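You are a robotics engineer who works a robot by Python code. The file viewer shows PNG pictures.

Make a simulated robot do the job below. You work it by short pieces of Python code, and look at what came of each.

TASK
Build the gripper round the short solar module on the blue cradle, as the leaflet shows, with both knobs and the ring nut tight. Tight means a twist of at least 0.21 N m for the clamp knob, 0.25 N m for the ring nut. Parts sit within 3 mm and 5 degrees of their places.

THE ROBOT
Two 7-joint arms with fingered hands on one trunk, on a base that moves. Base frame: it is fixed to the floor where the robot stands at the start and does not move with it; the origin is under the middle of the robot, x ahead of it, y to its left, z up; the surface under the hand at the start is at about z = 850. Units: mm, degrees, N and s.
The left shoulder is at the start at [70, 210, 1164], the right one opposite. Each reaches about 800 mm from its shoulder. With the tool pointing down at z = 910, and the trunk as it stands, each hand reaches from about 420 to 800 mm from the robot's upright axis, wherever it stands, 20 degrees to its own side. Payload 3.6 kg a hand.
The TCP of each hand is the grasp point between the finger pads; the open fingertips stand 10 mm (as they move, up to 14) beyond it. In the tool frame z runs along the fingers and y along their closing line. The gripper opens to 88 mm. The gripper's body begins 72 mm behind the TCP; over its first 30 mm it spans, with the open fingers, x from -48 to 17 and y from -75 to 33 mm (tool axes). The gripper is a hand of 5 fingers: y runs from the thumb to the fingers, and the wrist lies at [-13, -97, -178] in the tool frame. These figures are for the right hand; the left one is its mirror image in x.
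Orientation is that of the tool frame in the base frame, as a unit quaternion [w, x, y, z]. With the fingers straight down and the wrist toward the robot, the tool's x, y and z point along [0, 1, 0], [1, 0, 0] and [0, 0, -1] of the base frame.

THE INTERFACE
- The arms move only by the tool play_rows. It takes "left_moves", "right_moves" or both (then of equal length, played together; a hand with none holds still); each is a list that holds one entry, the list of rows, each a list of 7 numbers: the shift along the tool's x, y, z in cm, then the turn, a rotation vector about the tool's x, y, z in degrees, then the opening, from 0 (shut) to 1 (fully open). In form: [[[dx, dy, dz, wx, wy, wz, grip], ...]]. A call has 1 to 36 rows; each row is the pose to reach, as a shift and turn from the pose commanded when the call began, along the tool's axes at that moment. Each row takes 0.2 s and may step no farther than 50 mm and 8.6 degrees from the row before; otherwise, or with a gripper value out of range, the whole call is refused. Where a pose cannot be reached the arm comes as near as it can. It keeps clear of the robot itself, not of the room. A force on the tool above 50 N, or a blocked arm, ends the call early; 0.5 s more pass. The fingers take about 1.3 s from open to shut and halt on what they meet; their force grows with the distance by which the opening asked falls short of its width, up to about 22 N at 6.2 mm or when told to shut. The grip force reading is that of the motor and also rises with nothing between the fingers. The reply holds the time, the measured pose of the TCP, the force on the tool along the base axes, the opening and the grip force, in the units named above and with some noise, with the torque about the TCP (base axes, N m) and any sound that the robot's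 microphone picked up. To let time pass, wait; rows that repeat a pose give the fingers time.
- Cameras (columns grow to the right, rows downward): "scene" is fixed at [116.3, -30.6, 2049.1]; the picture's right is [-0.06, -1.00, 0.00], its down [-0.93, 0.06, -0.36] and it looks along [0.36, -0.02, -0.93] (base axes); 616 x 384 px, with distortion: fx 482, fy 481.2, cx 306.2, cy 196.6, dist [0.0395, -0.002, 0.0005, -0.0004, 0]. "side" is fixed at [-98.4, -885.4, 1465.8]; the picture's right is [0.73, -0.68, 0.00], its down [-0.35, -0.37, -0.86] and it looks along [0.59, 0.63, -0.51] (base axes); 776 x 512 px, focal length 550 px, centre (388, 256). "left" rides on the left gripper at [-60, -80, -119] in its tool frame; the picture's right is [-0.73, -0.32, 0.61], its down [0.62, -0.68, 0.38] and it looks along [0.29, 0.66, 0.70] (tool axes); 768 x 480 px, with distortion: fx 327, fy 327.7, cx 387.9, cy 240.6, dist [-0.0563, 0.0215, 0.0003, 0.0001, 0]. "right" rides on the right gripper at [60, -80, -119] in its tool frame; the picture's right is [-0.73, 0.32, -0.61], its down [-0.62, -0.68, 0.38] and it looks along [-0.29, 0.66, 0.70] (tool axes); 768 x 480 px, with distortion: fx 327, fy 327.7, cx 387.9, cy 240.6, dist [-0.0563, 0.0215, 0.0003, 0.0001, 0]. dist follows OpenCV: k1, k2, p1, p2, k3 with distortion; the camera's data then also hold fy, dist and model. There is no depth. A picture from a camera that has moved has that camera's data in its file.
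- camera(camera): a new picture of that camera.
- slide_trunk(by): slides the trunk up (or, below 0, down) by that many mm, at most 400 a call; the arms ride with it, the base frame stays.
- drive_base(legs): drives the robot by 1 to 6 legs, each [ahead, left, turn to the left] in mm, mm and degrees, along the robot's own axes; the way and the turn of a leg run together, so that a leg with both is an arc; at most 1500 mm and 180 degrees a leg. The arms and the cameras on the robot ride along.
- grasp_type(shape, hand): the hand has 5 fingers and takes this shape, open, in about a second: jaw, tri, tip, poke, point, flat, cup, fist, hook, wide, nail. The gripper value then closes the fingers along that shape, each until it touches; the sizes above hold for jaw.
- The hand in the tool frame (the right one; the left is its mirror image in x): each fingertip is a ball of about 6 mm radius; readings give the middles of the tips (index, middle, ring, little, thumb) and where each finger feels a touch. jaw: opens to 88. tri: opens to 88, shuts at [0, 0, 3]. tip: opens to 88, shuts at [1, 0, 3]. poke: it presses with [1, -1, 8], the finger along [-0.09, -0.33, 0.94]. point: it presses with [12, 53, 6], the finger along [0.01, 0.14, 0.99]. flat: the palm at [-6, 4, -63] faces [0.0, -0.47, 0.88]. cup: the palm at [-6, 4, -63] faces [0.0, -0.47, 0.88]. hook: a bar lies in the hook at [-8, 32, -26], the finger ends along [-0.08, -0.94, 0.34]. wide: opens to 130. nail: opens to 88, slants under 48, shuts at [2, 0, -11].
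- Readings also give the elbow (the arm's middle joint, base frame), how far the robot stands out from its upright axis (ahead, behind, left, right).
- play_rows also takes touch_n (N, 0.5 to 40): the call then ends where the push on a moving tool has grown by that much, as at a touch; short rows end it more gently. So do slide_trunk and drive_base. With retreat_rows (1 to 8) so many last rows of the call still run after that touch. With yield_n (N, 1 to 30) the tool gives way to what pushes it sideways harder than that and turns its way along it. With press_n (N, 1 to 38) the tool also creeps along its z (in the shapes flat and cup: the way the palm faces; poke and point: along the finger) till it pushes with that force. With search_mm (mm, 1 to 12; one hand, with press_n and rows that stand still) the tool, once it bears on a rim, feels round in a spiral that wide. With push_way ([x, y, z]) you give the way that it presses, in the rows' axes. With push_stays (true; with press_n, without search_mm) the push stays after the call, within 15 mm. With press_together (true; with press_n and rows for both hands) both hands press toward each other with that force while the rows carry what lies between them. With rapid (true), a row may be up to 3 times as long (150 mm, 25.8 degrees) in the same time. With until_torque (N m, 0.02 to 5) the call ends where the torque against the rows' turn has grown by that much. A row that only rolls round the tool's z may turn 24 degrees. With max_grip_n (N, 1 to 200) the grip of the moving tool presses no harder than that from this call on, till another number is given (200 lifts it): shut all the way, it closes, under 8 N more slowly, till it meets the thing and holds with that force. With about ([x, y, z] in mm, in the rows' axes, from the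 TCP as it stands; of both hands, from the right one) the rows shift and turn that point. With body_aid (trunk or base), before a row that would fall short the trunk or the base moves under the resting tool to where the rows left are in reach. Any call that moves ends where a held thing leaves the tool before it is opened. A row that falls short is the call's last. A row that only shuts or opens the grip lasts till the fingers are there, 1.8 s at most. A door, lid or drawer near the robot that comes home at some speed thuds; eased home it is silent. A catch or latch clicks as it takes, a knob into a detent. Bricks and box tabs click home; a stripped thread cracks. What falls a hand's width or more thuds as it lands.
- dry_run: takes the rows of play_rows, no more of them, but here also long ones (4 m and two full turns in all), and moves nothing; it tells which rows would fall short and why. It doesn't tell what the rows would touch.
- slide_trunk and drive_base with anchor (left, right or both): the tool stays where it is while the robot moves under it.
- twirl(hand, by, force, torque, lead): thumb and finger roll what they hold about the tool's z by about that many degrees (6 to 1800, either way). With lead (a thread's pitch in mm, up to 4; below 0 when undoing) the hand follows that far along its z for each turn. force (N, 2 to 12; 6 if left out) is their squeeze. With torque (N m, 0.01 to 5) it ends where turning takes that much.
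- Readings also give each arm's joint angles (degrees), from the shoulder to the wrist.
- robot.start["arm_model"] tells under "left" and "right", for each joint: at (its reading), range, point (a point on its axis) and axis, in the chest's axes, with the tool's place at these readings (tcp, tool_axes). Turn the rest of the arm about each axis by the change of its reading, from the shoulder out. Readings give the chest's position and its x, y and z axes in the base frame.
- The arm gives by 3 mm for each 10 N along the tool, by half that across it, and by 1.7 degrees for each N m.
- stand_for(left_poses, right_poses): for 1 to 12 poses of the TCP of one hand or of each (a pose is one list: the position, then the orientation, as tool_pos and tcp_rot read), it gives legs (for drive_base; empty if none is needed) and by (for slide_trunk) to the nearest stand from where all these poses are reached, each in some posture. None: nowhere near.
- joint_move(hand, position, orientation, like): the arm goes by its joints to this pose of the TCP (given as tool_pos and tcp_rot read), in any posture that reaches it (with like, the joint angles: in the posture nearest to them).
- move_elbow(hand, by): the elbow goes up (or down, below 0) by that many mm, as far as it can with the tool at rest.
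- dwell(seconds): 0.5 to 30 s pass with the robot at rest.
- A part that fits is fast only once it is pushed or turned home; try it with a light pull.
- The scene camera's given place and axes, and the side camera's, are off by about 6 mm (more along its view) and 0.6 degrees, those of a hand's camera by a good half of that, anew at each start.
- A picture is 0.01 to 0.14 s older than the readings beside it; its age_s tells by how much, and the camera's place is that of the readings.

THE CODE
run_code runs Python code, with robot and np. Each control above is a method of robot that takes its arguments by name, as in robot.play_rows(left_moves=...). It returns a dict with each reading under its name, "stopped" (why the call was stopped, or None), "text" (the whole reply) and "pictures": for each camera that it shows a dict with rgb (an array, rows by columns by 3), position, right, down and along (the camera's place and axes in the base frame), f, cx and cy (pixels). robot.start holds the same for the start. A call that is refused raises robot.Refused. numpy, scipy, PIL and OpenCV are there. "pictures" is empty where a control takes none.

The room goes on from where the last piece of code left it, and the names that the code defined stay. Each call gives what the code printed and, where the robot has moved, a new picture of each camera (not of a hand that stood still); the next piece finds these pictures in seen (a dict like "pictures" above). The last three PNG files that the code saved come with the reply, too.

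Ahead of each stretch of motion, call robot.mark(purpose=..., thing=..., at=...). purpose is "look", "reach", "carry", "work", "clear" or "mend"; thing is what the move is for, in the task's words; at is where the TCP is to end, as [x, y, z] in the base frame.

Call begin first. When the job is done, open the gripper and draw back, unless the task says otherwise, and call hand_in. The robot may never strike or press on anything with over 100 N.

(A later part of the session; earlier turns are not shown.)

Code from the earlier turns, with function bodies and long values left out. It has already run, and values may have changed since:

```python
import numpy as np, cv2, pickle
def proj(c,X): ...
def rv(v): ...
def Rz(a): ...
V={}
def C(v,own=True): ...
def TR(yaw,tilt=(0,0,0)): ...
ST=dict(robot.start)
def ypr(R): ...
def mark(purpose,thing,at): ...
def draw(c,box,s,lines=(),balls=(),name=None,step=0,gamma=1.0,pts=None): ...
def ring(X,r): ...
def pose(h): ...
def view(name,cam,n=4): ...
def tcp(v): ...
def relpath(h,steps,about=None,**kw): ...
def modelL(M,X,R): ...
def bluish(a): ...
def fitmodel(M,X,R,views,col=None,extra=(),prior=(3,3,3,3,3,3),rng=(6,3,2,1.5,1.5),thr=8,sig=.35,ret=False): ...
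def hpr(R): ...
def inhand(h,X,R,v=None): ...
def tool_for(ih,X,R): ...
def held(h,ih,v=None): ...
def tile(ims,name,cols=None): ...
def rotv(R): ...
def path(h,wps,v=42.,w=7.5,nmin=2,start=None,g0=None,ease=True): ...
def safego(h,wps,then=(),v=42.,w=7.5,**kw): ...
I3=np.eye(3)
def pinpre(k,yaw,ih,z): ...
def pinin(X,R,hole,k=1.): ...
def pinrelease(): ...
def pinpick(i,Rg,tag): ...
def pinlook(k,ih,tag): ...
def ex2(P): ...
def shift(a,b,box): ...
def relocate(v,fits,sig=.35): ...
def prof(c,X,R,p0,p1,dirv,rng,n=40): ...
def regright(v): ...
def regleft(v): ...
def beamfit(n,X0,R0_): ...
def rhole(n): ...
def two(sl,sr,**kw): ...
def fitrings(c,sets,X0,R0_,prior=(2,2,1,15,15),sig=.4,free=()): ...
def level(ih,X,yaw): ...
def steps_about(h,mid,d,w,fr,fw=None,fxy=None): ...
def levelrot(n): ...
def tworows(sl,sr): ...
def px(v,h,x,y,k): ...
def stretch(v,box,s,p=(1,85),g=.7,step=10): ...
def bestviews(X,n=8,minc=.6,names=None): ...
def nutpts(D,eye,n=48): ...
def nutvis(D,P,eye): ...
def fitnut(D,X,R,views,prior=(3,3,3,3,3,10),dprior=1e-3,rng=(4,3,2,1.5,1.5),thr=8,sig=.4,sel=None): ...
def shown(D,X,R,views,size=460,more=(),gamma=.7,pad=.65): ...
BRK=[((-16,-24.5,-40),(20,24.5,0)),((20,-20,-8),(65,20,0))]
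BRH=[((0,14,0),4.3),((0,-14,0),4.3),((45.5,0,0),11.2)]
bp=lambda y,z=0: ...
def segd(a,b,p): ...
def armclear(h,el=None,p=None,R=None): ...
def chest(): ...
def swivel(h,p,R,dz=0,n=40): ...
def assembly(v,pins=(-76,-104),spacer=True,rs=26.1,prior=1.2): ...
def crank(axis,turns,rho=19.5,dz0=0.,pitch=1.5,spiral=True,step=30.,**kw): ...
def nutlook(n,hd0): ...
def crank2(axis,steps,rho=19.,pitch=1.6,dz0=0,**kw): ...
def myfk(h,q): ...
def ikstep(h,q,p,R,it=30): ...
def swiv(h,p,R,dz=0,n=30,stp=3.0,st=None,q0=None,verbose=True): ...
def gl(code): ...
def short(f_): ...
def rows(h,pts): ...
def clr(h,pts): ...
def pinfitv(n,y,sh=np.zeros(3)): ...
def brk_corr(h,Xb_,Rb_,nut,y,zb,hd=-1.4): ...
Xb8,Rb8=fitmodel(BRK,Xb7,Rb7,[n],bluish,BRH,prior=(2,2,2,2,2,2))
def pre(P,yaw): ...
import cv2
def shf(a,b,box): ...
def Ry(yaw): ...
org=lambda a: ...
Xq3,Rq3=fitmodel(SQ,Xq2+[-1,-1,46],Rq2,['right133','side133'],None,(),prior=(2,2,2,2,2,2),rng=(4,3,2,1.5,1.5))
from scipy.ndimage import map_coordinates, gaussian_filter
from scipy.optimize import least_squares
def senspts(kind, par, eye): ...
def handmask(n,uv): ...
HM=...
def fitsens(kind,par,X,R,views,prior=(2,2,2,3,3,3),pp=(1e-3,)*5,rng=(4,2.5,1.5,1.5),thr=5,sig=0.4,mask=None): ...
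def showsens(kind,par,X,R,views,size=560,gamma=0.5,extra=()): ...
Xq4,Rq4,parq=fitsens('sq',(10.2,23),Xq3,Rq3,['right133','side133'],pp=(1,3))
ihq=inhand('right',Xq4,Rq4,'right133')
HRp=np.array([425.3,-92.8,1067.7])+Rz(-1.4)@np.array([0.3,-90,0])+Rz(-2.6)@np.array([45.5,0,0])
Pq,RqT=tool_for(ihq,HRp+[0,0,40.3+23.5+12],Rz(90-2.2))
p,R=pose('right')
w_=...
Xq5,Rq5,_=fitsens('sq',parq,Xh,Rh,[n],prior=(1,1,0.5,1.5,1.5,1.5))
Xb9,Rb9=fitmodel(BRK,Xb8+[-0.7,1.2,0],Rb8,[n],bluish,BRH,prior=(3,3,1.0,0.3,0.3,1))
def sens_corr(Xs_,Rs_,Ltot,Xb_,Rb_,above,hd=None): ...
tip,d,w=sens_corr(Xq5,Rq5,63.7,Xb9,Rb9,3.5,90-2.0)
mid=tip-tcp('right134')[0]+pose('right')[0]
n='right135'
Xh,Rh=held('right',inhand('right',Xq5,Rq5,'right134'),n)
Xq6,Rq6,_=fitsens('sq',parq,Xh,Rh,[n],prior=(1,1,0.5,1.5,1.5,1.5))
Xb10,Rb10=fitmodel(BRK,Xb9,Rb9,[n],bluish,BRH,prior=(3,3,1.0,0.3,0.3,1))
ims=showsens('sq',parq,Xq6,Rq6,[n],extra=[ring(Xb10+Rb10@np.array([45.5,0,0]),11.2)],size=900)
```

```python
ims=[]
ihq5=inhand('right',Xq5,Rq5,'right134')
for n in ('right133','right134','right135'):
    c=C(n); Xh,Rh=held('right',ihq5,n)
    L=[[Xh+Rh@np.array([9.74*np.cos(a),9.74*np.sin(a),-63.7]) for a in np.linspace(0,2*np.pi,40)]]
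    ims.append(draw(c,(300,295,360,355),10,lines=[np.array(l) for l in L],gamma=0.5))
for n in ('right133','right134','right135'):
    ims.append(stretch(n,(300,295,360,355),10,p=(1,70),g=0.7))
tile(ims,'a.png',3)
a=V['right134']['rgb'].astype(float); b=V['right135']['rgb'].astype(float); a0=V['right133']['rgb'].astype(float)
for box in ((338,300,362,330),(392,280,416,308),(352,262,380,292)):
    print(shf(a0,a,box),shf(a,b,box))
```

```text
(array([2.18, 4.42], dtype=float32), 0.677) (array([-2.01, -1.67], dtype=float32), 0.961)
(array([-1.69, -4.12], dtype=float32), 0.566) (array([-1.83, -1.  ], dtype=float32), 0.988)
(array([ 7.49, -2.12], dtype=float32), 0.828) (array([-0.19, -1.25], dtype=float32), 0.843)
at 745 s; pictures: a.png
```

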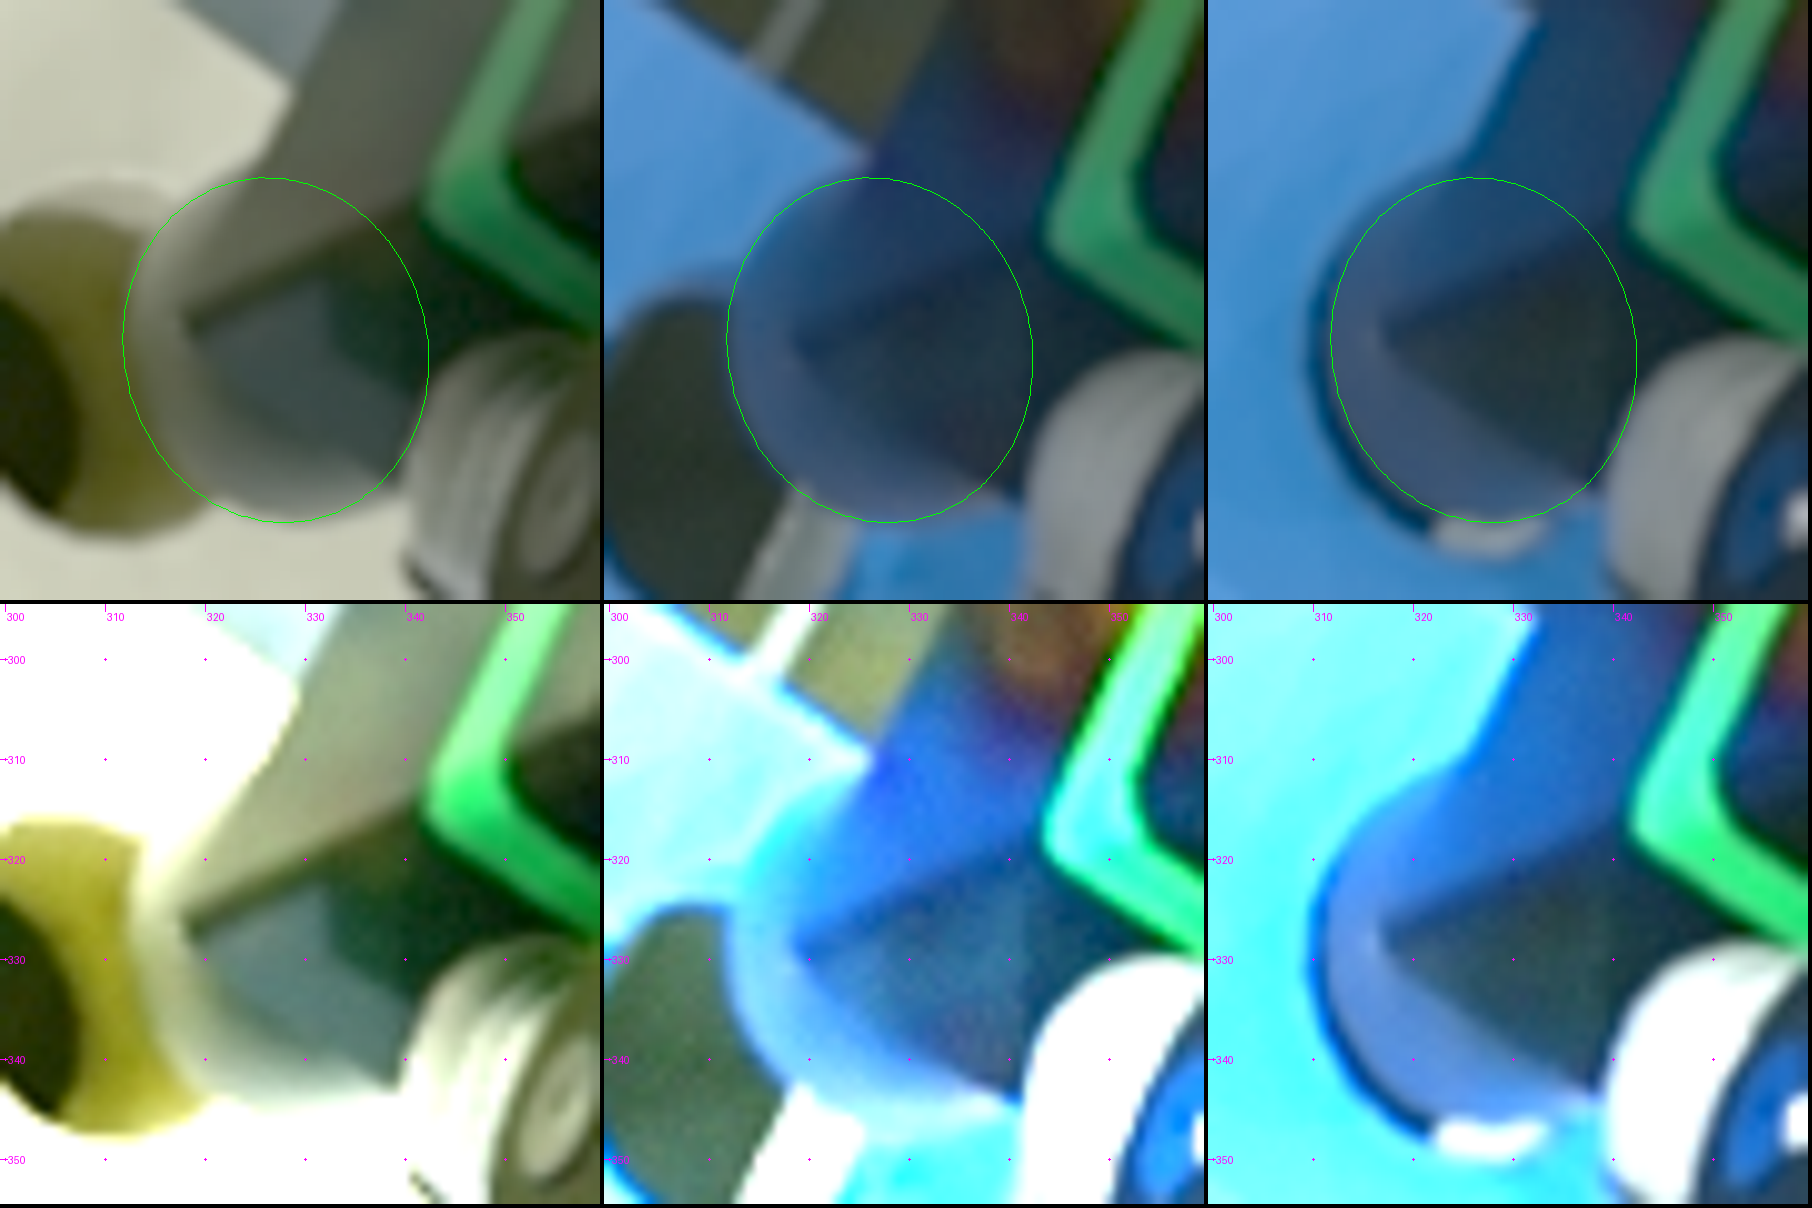

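```python
d=np.array([1.2,1.3,-30.5])
fr=[0.0,0.05,0.12,0.22,0.36,0.52,0.68,0.82,0.92,1.0]
r=relpath('right',[(d*[1,1,f],(0,0,0)) for f in fr],touch_n=4)
n='right136'; view(n,'right',4); view('left136','left',3)
Xh,Rh=held('right',ihq5,n); print('expected',Xh,hpr(Rh))
Xq7,Rq7,_=fitsens('sq',parq,Xh,Rh,[n],prior=(1,1,1,1.5,1.5,1.5),mask=lambda n,uv,tag:tag!='n')
Xb11,Rb11=fitmodel(BRK,Xb10,Rb10,[n],bluish,BRH,prior=(3,3,1.0,0.3,0.3,1))
print('sensor shoulder in bracket',Rb11.T@(Xq7+Rq7@np.array([0,0,-40.3])-Xb11))
ims=showsens('sq',parq,Xq7,Rq7,[n,'left136'],extra=modelL(BRK,Xb11,Rb11),size=800)
tile(ims,'a.png',2)
```

```text
t=748.1 stopped=stopped in row 10 (right hand): the force on the tool changed by as much as was asked; the commanded pose now lies on the row's line, as far along as the tool got base=[103.2, 46.9, -10.1] chest z=1201.3
  right [ 468.93 -184.23 1092.57] ypr [88.01 -0.22  1.63] F [-0.1, -0.2, 0.8] T [-0.04, -0.04, 0.0] w 22.1 g 10.3 q [ 98.  63. -86. 115. 126. -73. -47.]
   * right_touch [[9.0, 12.7, 4.0], [-6.8, 14.1, 3.3], None, None, [0.7, -14.9, 2.8]]
   * right joints allow a turn about the tool's z of [200.0, -50.0]
   * stopped in row 10 (right hand) the force on the tool changed by as much as was asked; the commanded pose now lies on the row's line, as far along as the tool got
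expected [ 469.7  -185.76 1107.98] [88.05 -0.08  0.72]
sens [ 469.46 -185.76 1108.38] [88.74 -0.81  1.62] par [ 9.74 23.44] sd [0.36 0.44 0.54 0.4  0.47 0.6  0.   0.  ] [37]
fit [ 423.22 -183.43 1067.67] rot [-2.08 -0.15  0.47] sd [0.06 0.15 0.33 0.19 0.23 0.14] [(162, 0.3)]
sensor shoulder in bracket [45.17 -1.27  0.79]
at 748 s; pictures: scene, right, side, a.png
```

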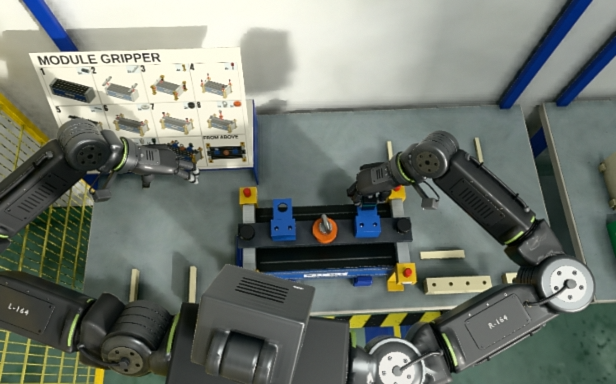

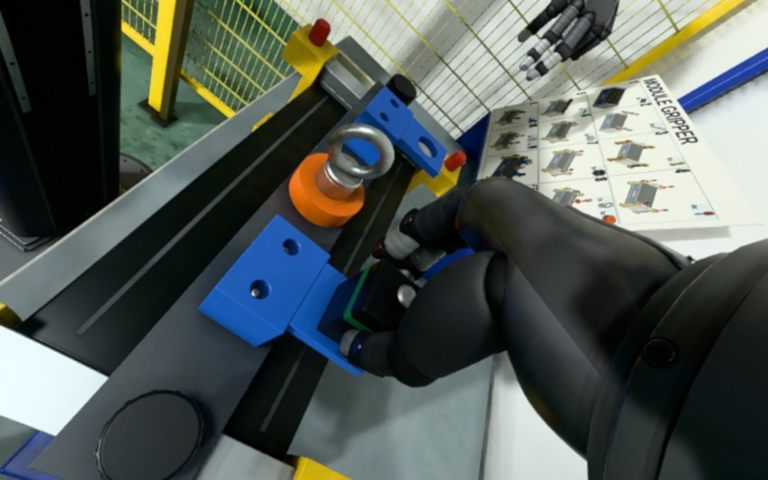

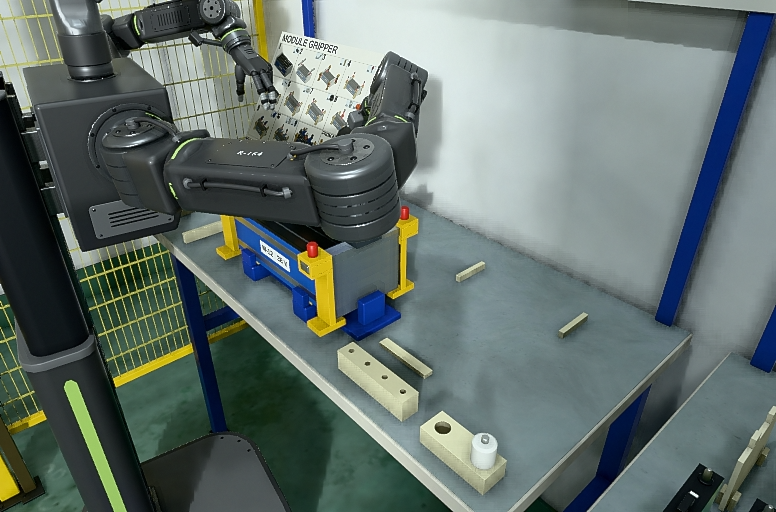

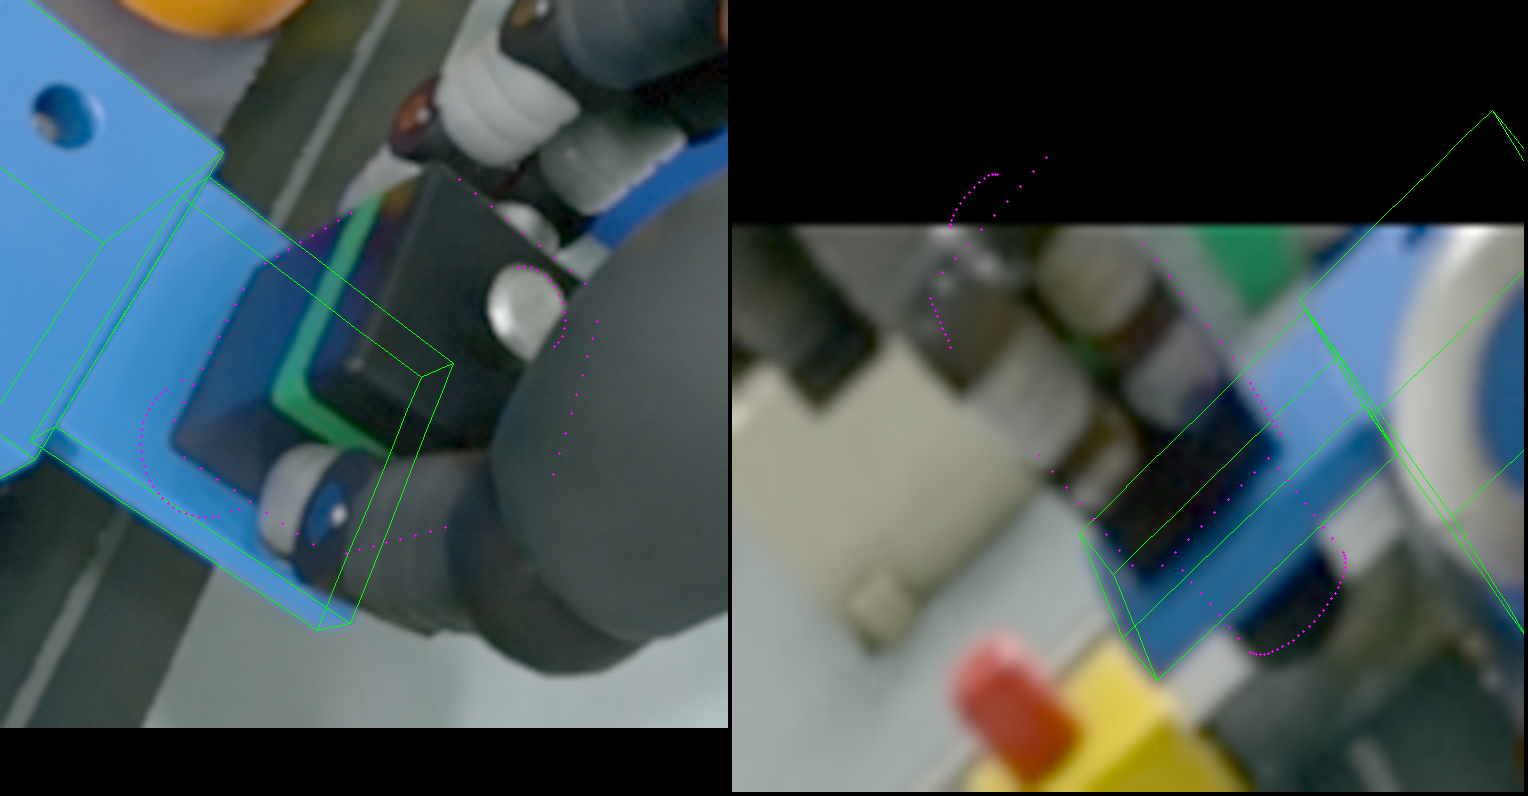

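```python
p,R=pose('right')
mark('clear','square sensor',p+[0,-4,42])
r=relpath('right',[((0,0,0),(0,0,0),0.5),((0,0,12),(0,0,0),0.55),((0,-1,28),(0,0,0),0.58),((0,-4,42),(0,0,0),0.6)])
n='right137'; view(n,'right',4)
Xb12,Rb12=fitmodel(BRK,Xb11,Rb11,[n],bluish,BRH,prior=(3,3,1.0,0.6,0.6,1))
Xq8,Rq8,_=fitsens('sq',parq,Xb12+Rb12@np.array([45.3,-0.5,40.3]),Rb12@Rz(90.5),[n],prior=(2,2,0.3,0.5,0.5,3),mask=lambda n,uv,tag:tag!='n')
print('sensor shoulder in bracket',Rb12.T@(Xq8+Rq8@np.array([0,0,-40.3])-Xb12))
tile(showsens('sq',parq,Xq8,Rq8,[n],extra=modelL(BRK,Xb12,Rb12),size=800),'a.png',1)
Xw,Rw,parw=fitsens('wh',(9.74,23.4,15.7,30,2.0),np.array([314.4,-620.8,910.3]),I3,['right120','right132','right133','side133'],prior=(2,2,2,0.05,0.05,0.05),pp=(1e-3,1e-3,1,2,2),mask=lambda n,uv,tag:(tag!='n')&~((n in('right132','right133'))&(uv[:,1]<385)))
tile(showsens('wh',parw,Xw,Rw,['right120','right132','right133','side133'],size=450,gamma=1.3),'b.png',4)
```

```text
t=750.6 stopped=None base=[103.2, 46.9, -10.1] chest z=1201.1
  right [ 469.06 -188.85 1134.95] ypr [88.05 -0.26  1.62] F [0.2, 0.3, 0.7] T [0.01, 0.0, -0.01] w 54.3 g 0.2 q [103.  62. -85. 112. 130. -77. -46.]
   * right joints allow a turn about the tool's z of [180.0, -30.0]
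  track err right [ 0.13 -0.62  0.37  0.04 -0.01  0.04]
fit [ 424.04 -183.59 1068.47] rot [-1.96 -0.23  1.25] sd [0.07 0.18 0.43 0.25 0.16 0.12] [(189, 0.12)]
sens [ 471.29 -185.51 1108.08] [88.74 -0.97  2.49] par [ 9.74 23.44] sd [0.18 0.19 0.27 0.23 0.26 0.53 0.   0.  ] [59]
sensor shoulder in bracket [45.57 -1.04  0.34]
sens [ 314.44 -620.85  912.43] [-0.    0.01  0.01] par [ 9.74 23.4  15.7  31.64  1.82] sd [0.05 0.05 0.39 0.05 0.05 0.05 0.   0.   0.04 0.43 0.41] [75, 27, 26, 89]
at 751 s; pictures: scene, right, side, a.png, b.png
```

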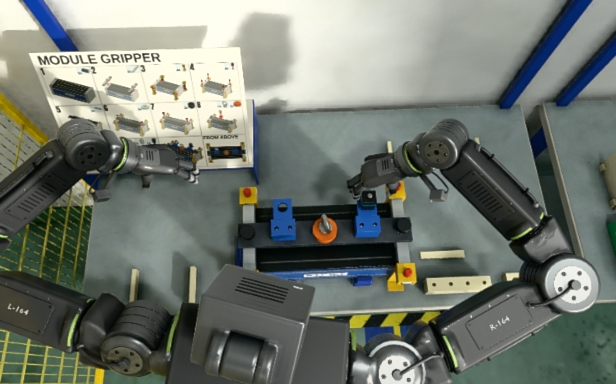

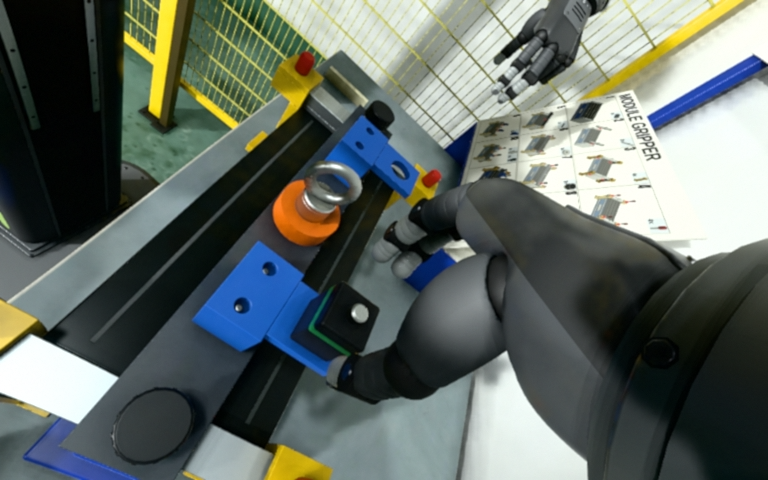

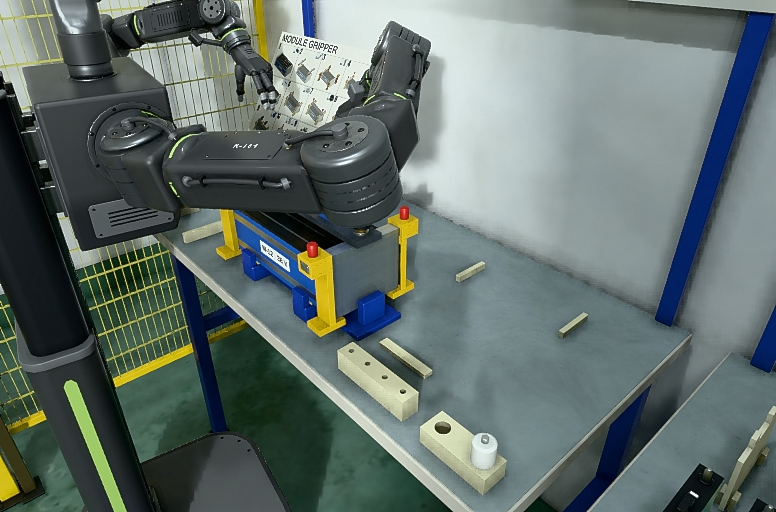

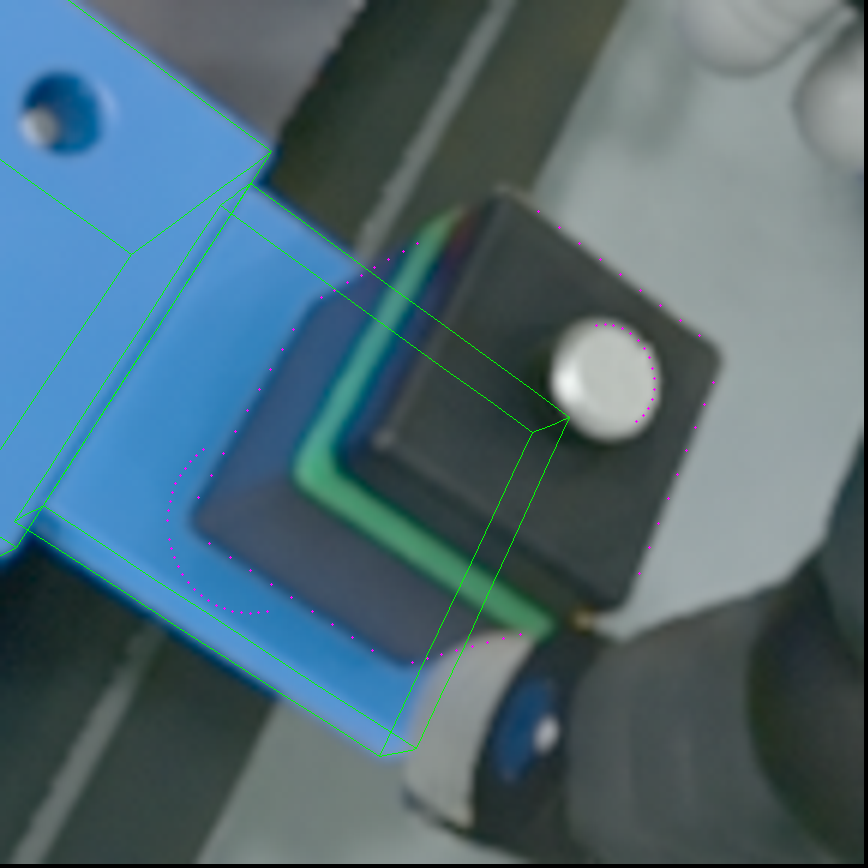

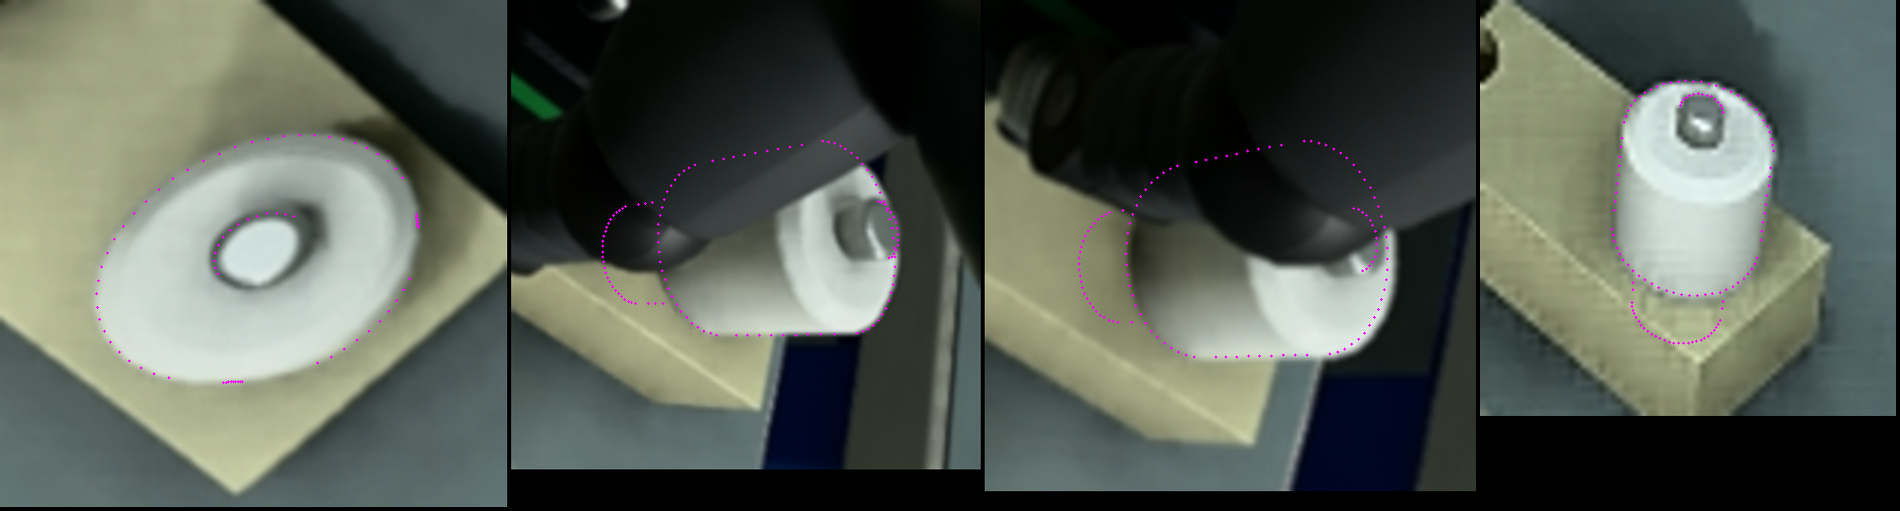

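```python
p,R=pose('right')
Gw=np.array([314.6,-620.6,899.5]); Rw_=TR(5)
mark('reach','white sensor',Gw)
w_=[(p+[-4,-45,16],TR(82)),(np.array([425,-370,1130.]),TR(52)),(np.array([350,-550,1040.]),TR(18)),(Gw+[0,1,50],Rw_,0.6),(Gw,Rw_,0.56)]
r=safego('right',w_)
n='right138'; view(n,'right',4)
Xw2,Rw2,_=fitsens('wh',parw,Xw,I3,[n],prior=(2,2,0.7,0.05,0.05,0.05),rng=(5,3,2,1.5),mask=lambda n,uv,tag:(tag!='n'))
pt,Rt=tcp(n); print('sensor in tool',Rt.T@(Xw2-pt),ST['right_fingertips'])
tile(showsens('wh',parw,Xw2,Rw2,[n],size=700,gamma=1.2),'a.png',1)
```

```text
t=754.4 stopped=None base=[103.2, 46.9, -10.1] chest z=1200.6
  right [ 314.05 -619.57  898.83] ypr [ 4.69 -0.34  0.25] F [0.6, -0.5, -0.4] T [-0.01, 0.04, -0.01] w 49.7 g 0.0 q [  89.  107. -113.   81.  130.  -43.  -63.]
   * right joints allow a turn about the tool's z of [20.0, -50.0]
  track err right [-0.48  0.95 -0.66  0.28 -0.32 -0.31]
sens [ 313.61 -620.58  913.3 ] [0.   0.   0.01] par [ 9.74 23.4  15.7  31.64  1.82] sd [0.3  0.13 0.4  0.05 0.05 0.05 0.   0.   0.   0.   0.  ] [43]
sensor in tool [ -0.9   -0.43 -14.47] [[7.0, 30.2, 3.5], [-7.2, 31.1, 3.0], [-21.2, -5.0, -46.0], [-29.7, -6.1, -51.6], [0.2, -31.4, 2.4]]
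at 754 s; pictures: scene, right, side, a.png
```

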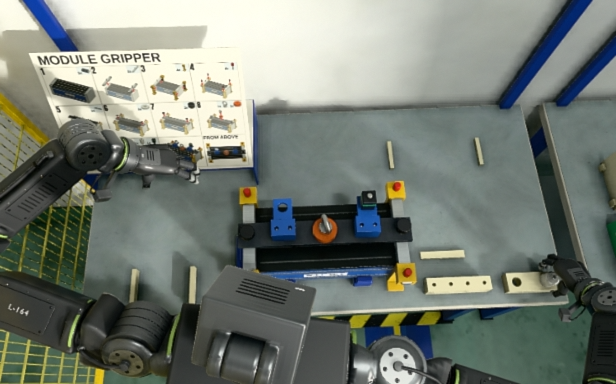

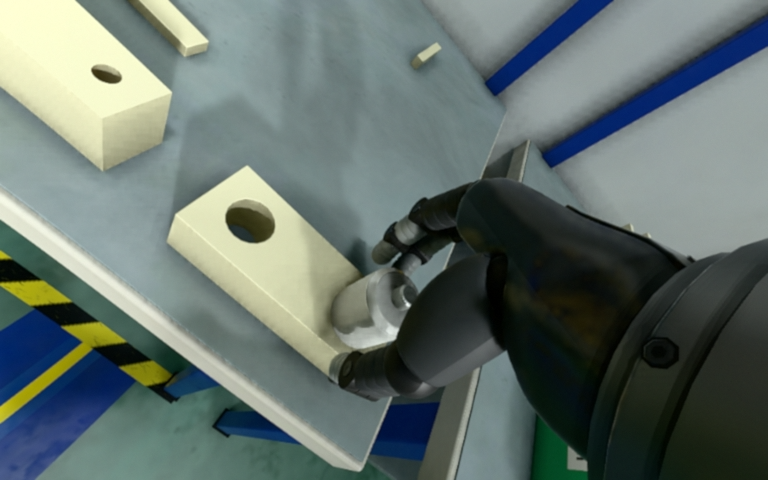

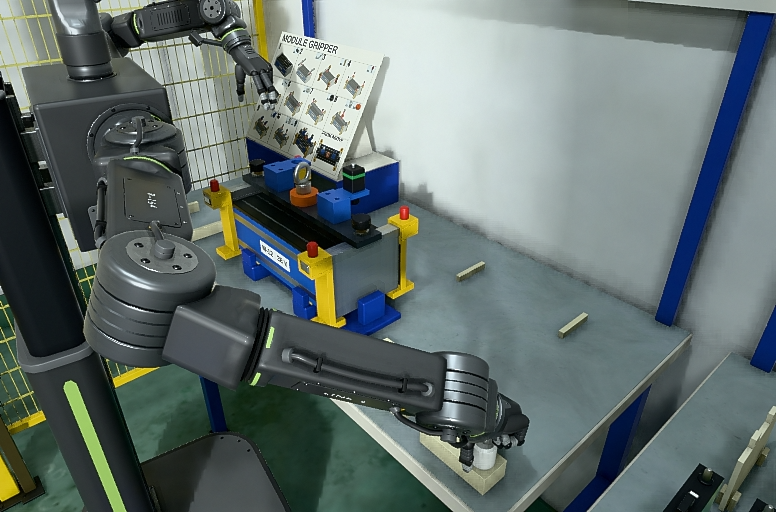

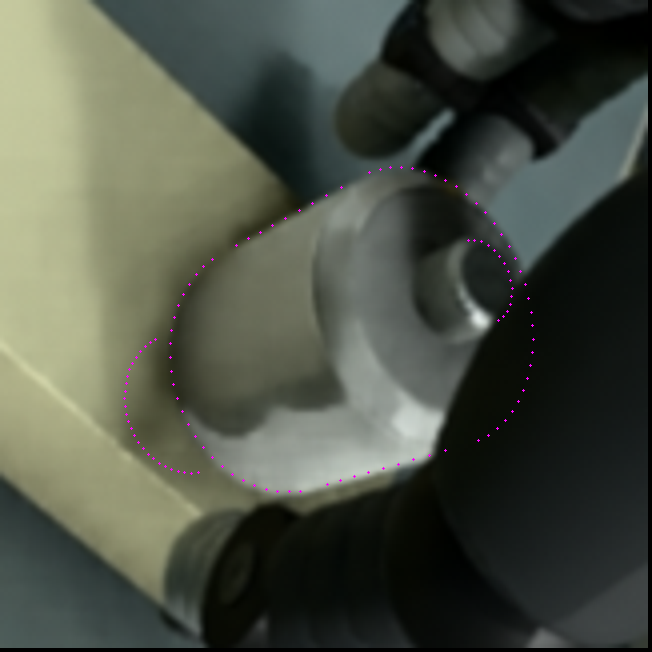

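```python
p,R=pose('right'); d=R@np.array([-0.7,0,0])
r=relpath('right',[(d,(0,0,0),0.45),(d,(0,0,0),0.0),(d,(0,0,0),0.0)],max_grip_n=10)
print(ST['right_touch'],ST['right_width'],ST['right_fingertips'])
assert 22<ST['right_width']<34
HL=np.array([427.7,-3.0,1067.7])+Rz(-1.3)@np.array([45.5,0,0])
mark('carry','white sensor',HL+[0,0,18])
r=relpath('right',[((0,0,z),(0,0,0)) for z in (4,10,18,27,37,46)],touch_n=6)
n='right139'; view(n,'right',4); view('side139','side',3)
Xh,Rh=held('right',inhand('right',Xw2,Rw2,'right138'),n)
Xw3,Rw3,parw3=fitsens('wh',parw,Xh,Rh,[n,'side139'],prior=(2,2,1.0,3,3,0.05),pp=(1,3,1e-3,1e-3,1e-3),rng=(5,3,2,1.5))
tile(showsens('wh',parw3,Xw3,Rw3,[n,'side139'],size=800,gamma=1.0),'a.png',2)
```

```text
t=756.5 stopped=None base=[103.2, 46.9, -10.1] chest z=1200.6
  right [ 313.33 -619.97  898.13] ypr [ 4.67 -0.32  0.29] F [0.4, -0.2, 0.5] T [-0.02, -0.01, 0.0] w 25.1 g 9.9 q [  90.  107. -113.   81.  130.  -43.  -63.]
   * right_mean force [0.11, 0.0, 0.16]
   * right_touch [[6.0, 15.7, 3.2], [-7.4, 15.5, 3.4], None, None, [0.2, -16.1, 2.3]]
   * right joints allow a turn about the tool's z of [20.0, -50.0]
  track err right [-0.82  0.51 -0.52  0.21 -0.19 -0.21]
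[[6.0, 15.7, 3.2], [-7.4, 15.5, 3.4], None, None, [0.2, -16.1, 2.3]] 25.1 [[7.7, 17.8, 2.5], [-8.5, 18.9, 2.4], [-21.2, -6.5, -50.2], [-29.5, -7.1, -54.7], [0.3, -19.4, 1.6]]
t=758.9 stopped=None base=[103.2, 46.9, -10.1] chest z=1196.5
  right [ 313.7  -620.84  942.7 ] ypr [ 4.69 -0.32  0.19] F [-0.7, 0.4, -1.1] T [-0.03, 0.01, 0.04] w 23.9 g 9.8 q [  88.  110. -103.   84.  124.  -50.  -56.]
   * right_touch [[6.2, 14.3, 3.3], [-5.5, 15.4, 3.2], None, None, [-0.1, -15.0, 2.3]]
   * right joints allow a turn about the tool's z of [30.0, -40.0]
  track err right [-0.21 -0.76 -1.6   0.06 -0.14 -0.12]
sens [ 314.61 -621.29  957.  ] [ 0.01 -0.44  1.6 ] par [ 9.72 19.05 15.7  31.64  1.82] sd [0.21 0.12 0.2  0.24 0.36 0.05 0.19 0.5  0.   0.   0.  ] [69, 96]
at 759 s; pictures: scene, right, side, a.png
```

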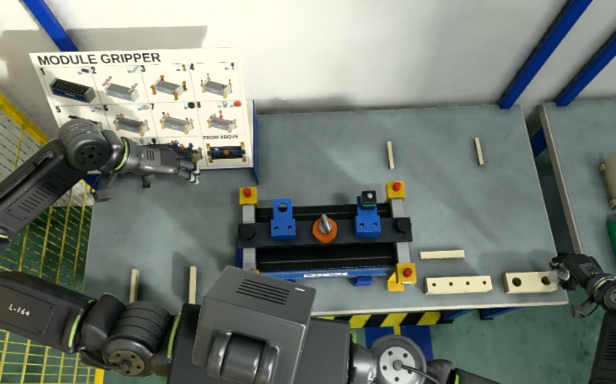

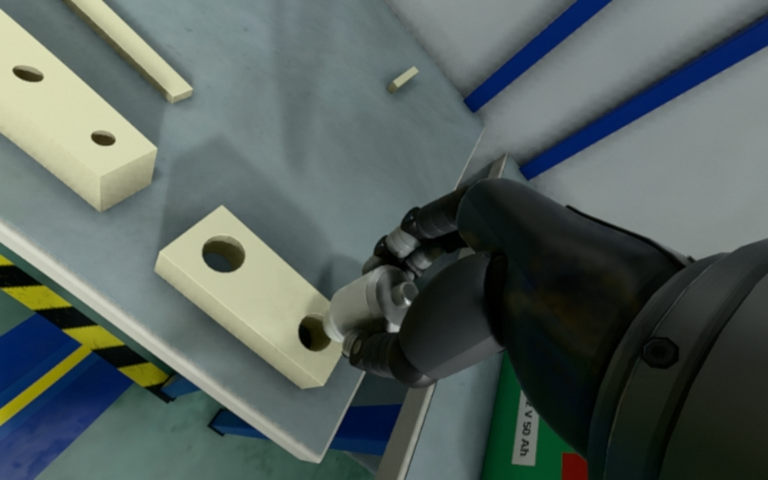

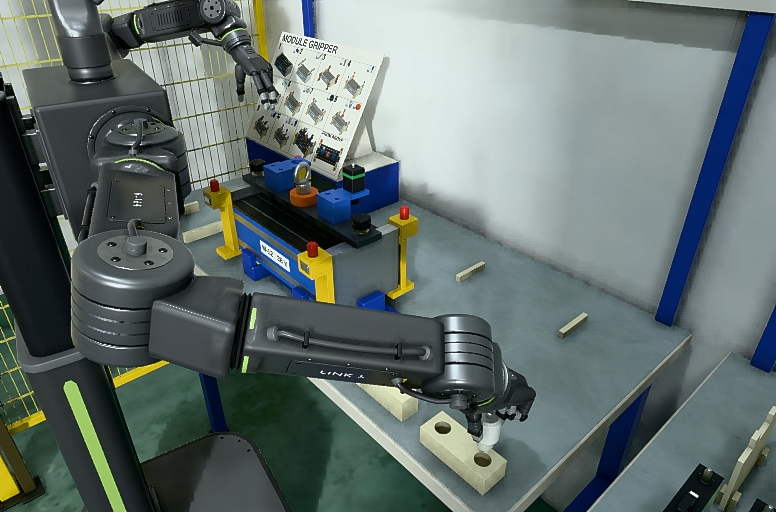

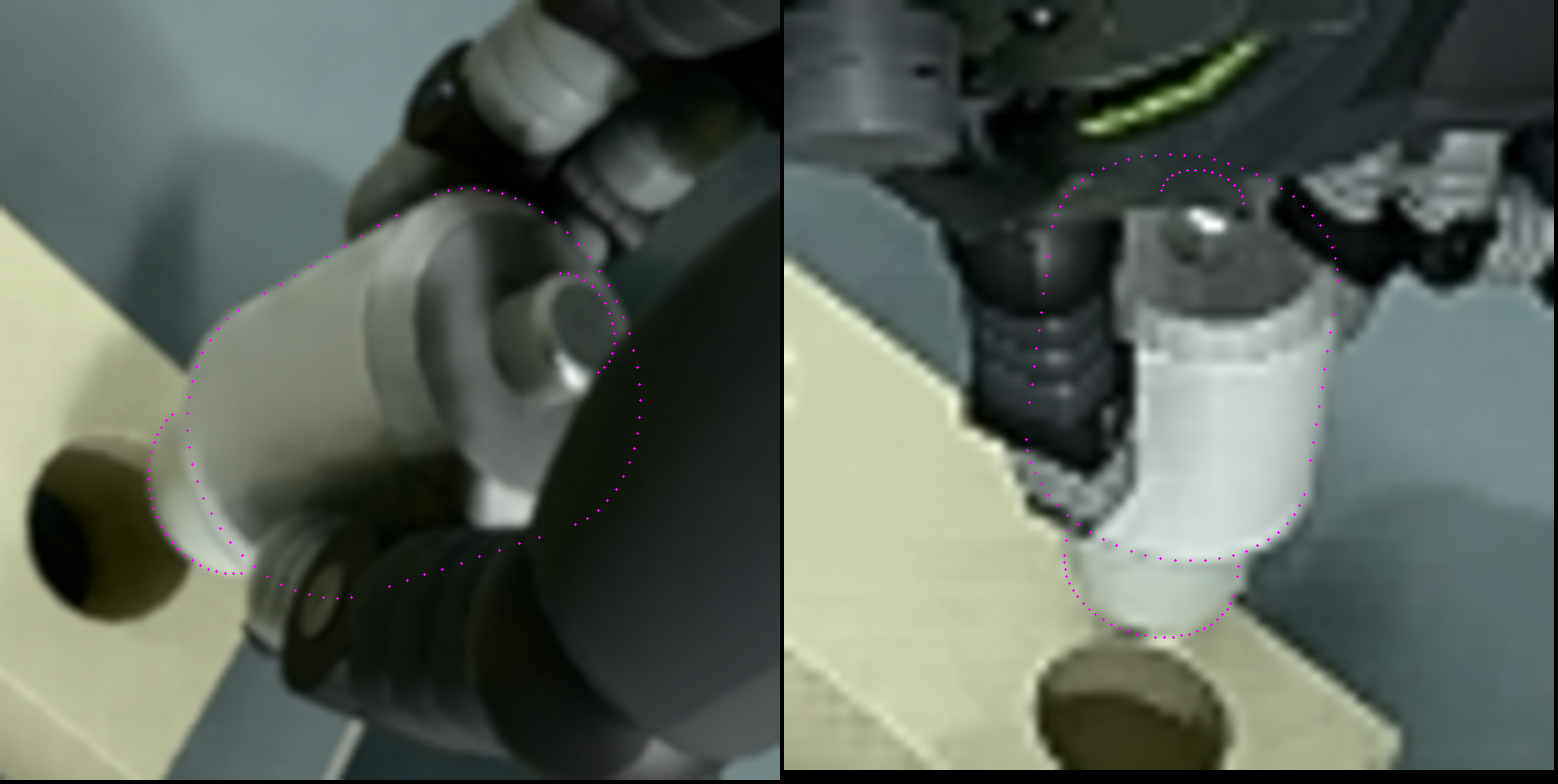

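```python
ihw=inhand('right',Xw3,Rw3,'right139'); Lw=parw3[1]+parw3[3]
Pw,RwT=tool_for(ihw,HL+[0,0,Lw+13],Rz(70)); print(Pw,ypr(RwT))
p,R=pose('right')
w_=[(p+[8,12,45],TR(8)),(np.array([390,-490,1095.]),TR(28)),(np.array([480,-290,1172.]),TR(55)),(np.array([490,-110,1172.]),Rz(-4)@RwT),(Pw+[2,-14,22],RwT),(Pw,RwT)]
mark('carry','white sensor',Pw-[0,0,32])
pp_=np.array([a[0] for a in path('right',w_)]); print(np.round(pp_))
r=safego('right',w_,then=[(Pw-[0,0,36],RwT)])
n='right140'; view(n,'right',4); view('left140','left',4)
Xh,Rh=held('right',ihw,n); print('expected',Xh,hpr(Rh))
Xw4,Rw4,_=fitsens('wh',parw3,Xh,Rh,[n],prior=(1,1,0.5,1.5,1.5,0.05))
Xl12,Rl12=fitmodel(BRK,np.array([427.7,-3.0,1067.7]),Rz(-1.3),[n],bluish,BRH,prior=(3,3,1.0,0.3,0.3,1))
print(sens_corr(Xw4,Rw4,Lw,Xl12,Rl12,0))
ims=showsens('wh',parw3,Xw4,Rw4,[n,'left140'],extra=modelL(BRK,Xl12,Rl12)+[ring(Xl12+Rl12@np.array([45.5,0,0]),11.2)],size=800,gamma=0.9)
tile(ims,'a.png',2)
```

```text
[ 472.48   -4.32 1117.07] [74.69 -1.95  0.5 ]
[[ 317. -617.  963.]
 [ 326. -602. 1000.]
 [ 340. -579. 1030.]
 [ 357. -551. 1055.]
 [ 374. -520. 1077.]
 [ 391. -488. 1096.]
 [ 409. -456. 1114.]
 [ 427. -424. 1132.]
 [ 446. -391. 1148.]
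 [ 462. -356. 1161.]
 [ 475. -318. 1170.]
 [ 481. -278. 1172.]
 [ 485. -237. 1172.]
 [ 487. -196. 1172.]
 [ 489. -155. 1172.]
 [ 490. -114. 1172.]
 [ 486.  -74. 1167.]
 [ 478.  -37. 1151.]
 [ 474.  -14. 1135.]
 [ 473.   -6. 1121.]
 [ 472.   -4. 1117.]]
t=764.3 stopped=None base=[103.2, 46.9, -10.1] chest z=1202.2
  right [ 469.96   -3.86 1115.43] ypr [74.67 -1.76  0.64] F [-0.1, 0.1, -1.6] T [0.03, 0.02, 0.0] w 23.4 g 9.7 q [100.  38. -83. 123. 103. -58.   2.]
   * right_touch [[5.4, 14.8, 3.3], [-6.1, 15.4, 3.5], None, None, [0.4, -16.0, 3.5]]
   * right joints allow a turn about the tool's z of [160.0, -80.0]
  track err right [-2.37  0.17 -1.29 -0.14  0.16 -0.04]
expected [ 470.72   -3.53 1129.75] [69.99 -0.15  0.19]
sens [ 470.66   -4.62 1130.17] [69.99  0.8   0.2 ] par [ 9.72 19.05 15.7  31.64  1.82] sd [0.31 0.28 0.36 0.23 0.28 0.05 0.   0.   0.   0.   0.  ] [70]
fit [ 426.78   -3.81 1067.94] rot [-1.08 -0.11 -0.13] sd [0.11 0.13 0.34 0.19 0.17 0.14] [(188, 0.3)]
(array([ 470.49,   -3.91, 1079.49]), array([  1.79,  -0.76, -11.45]), array([-0.8, -0.2,  0. ]))
at 764 s; pictures: scene, right, side, a.png
```

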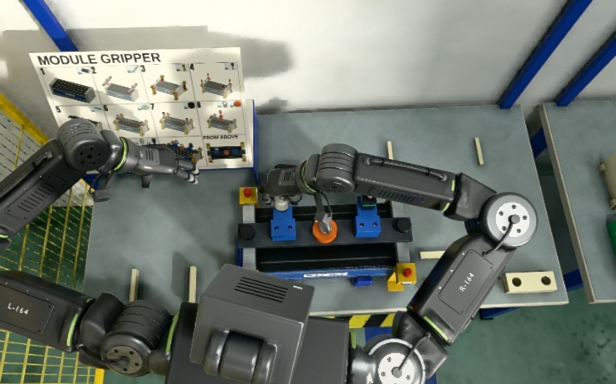

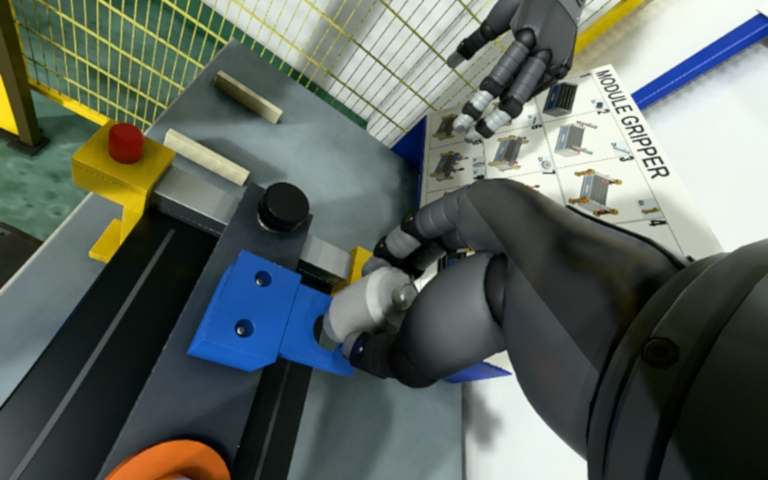

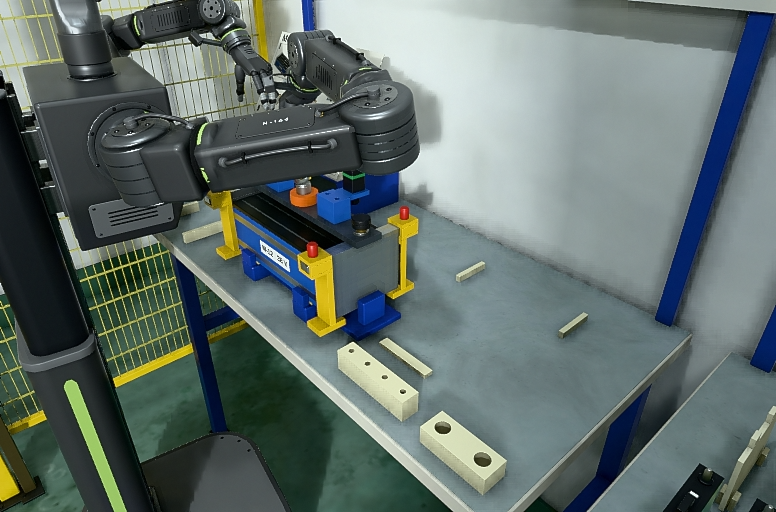

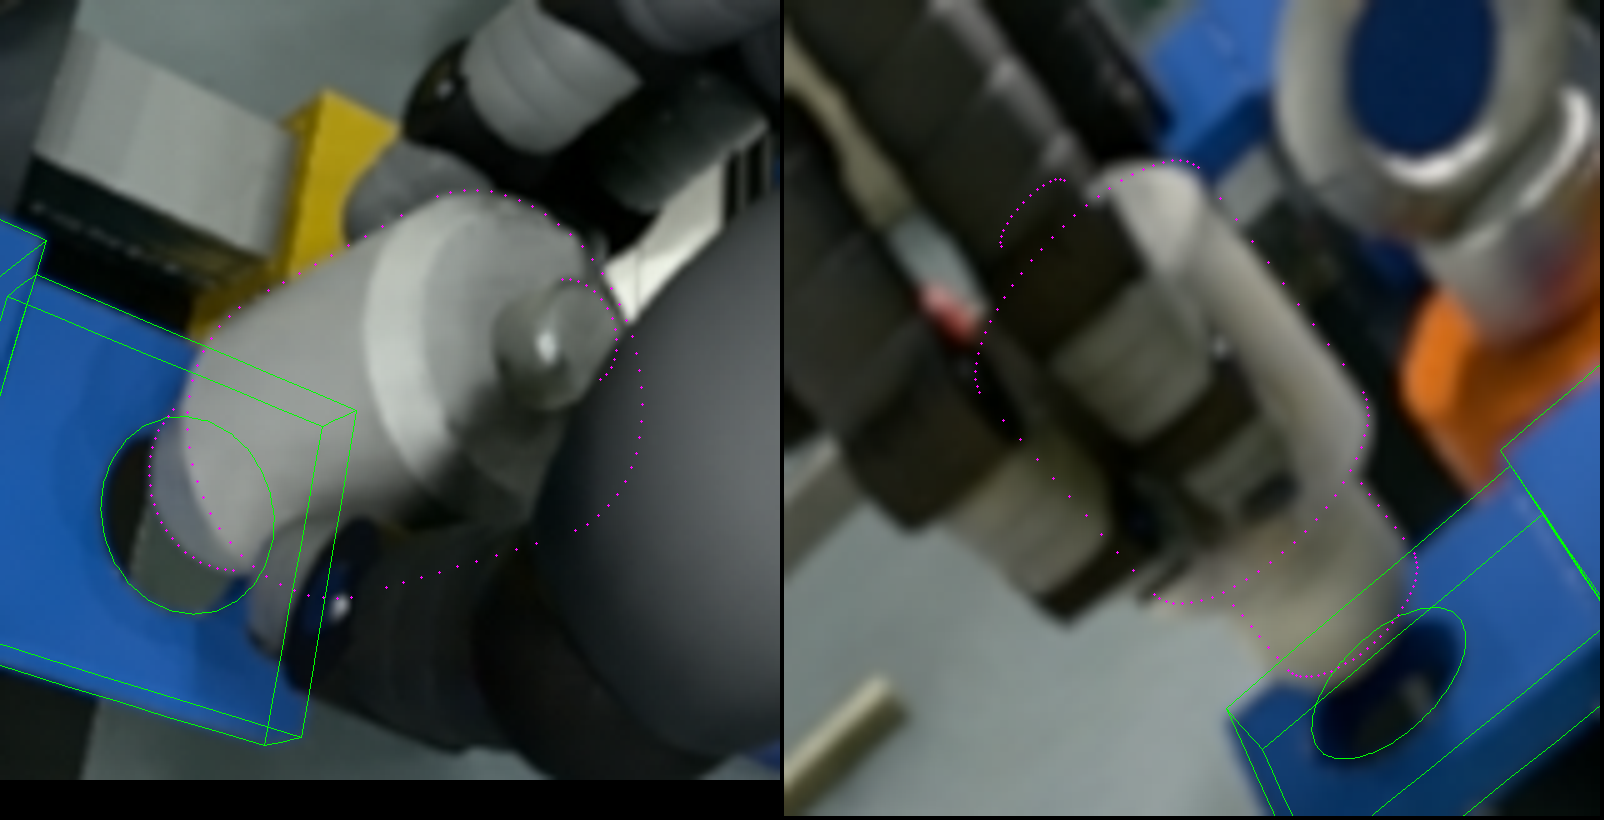

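```python
tip,d,w=sens_corr(Xw4,Rw4,Lw,Xl12,Rl12,4.0)
mid=tip-tcp('right140')[0]+pose('right')[0]
r=relpath('right',steps_about('right',mid,d*[0.9,0.9,1],w*0.4,[0.35,0.7,1,1],fxy=[0.6,1,1,1]),touch_n=3)
n='right141'; view(n,'right',4); view('left141','left',4)
Xh,Rh=held('right',inhand('right',Xw4,Rw4,'right140'),n); print('expected',Xh,hpr(Rh))
Xw5,Rw5,_=fitsens('wh',parw3,Xh,Rh,[n],prior=(1,1,0.5,1.0,1.0,0.05),rng=(2,1.5,1.5))
Xl13,Rl13=fitmodel(BRK,Xl12,Rl12,[n],bluish,BRH,prior=(3,3,1.0,0.3,0.3,1))
print(sens_corr(Xw5,Rw5,Lw,Xl13,Rl13,0),sens_corr(Xh,Rh,Lw,Xl13,Rl13,0)[1])
ims=showsens('wh',parw3,Xw5,Rw5,[n,'left141'],extra=[ring(Xl13+Rl13@np.array([45.5,0,0]),11.2)],size=800,gamma=0.9)
tile(ims,'a.png',2)
```

```text
t=765.6 stopped=None base=[103.2, 46.9, -10.1] chest z=1202.2
  right [ 472.76   -3.09 1108.45] ypr [74.71 -1.73  0.58] F [-0.6, 0.2, -0.4] T [0.02, 0.0, 0.02] w 22.6 g 10.0 q [ 99.  38. -83. 123. 102. -58.   1.]
   * right_touch [[6.5, 13.7, 2.8], [-6.0, 15.0, 2.9], None, None, [0.8, -16.2, 3.5]]
   * right joints allow a turn about the tool's z of [160.0, -80.0]
  track err right [-0.37  1.22 -0.65  0.19  0.16 -0.03]
expected [ 473.45   -3.83 1123.19] [70.03  0.76  0.16]
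sens [ 472.9    -4.32 1123.31] [70.03  1.66 -0.56] par [ 9.72 19.05 15.7  31.64  1.82] sd [0.31 0.29 0.36 0.23 0.29 0.05 0.   0.   0.   0.   0.  ] [67]
fit [ 427.76   -3.08 1068.53] rot [-1.1  -0.23 -0.19] sd [0.11 0.13 0.31 0.19 0.17 0.14] [(187, 0.28)]
(array([ 473.4 ,   -2.85, 1072.64]), array([-0.15, -1.1 , -3.96]), array([-1.66,  0.56,  0.  ])) [-0.07 -0.79 -3.83]
at 766 s; pictures: scene, right, side, a.png
```

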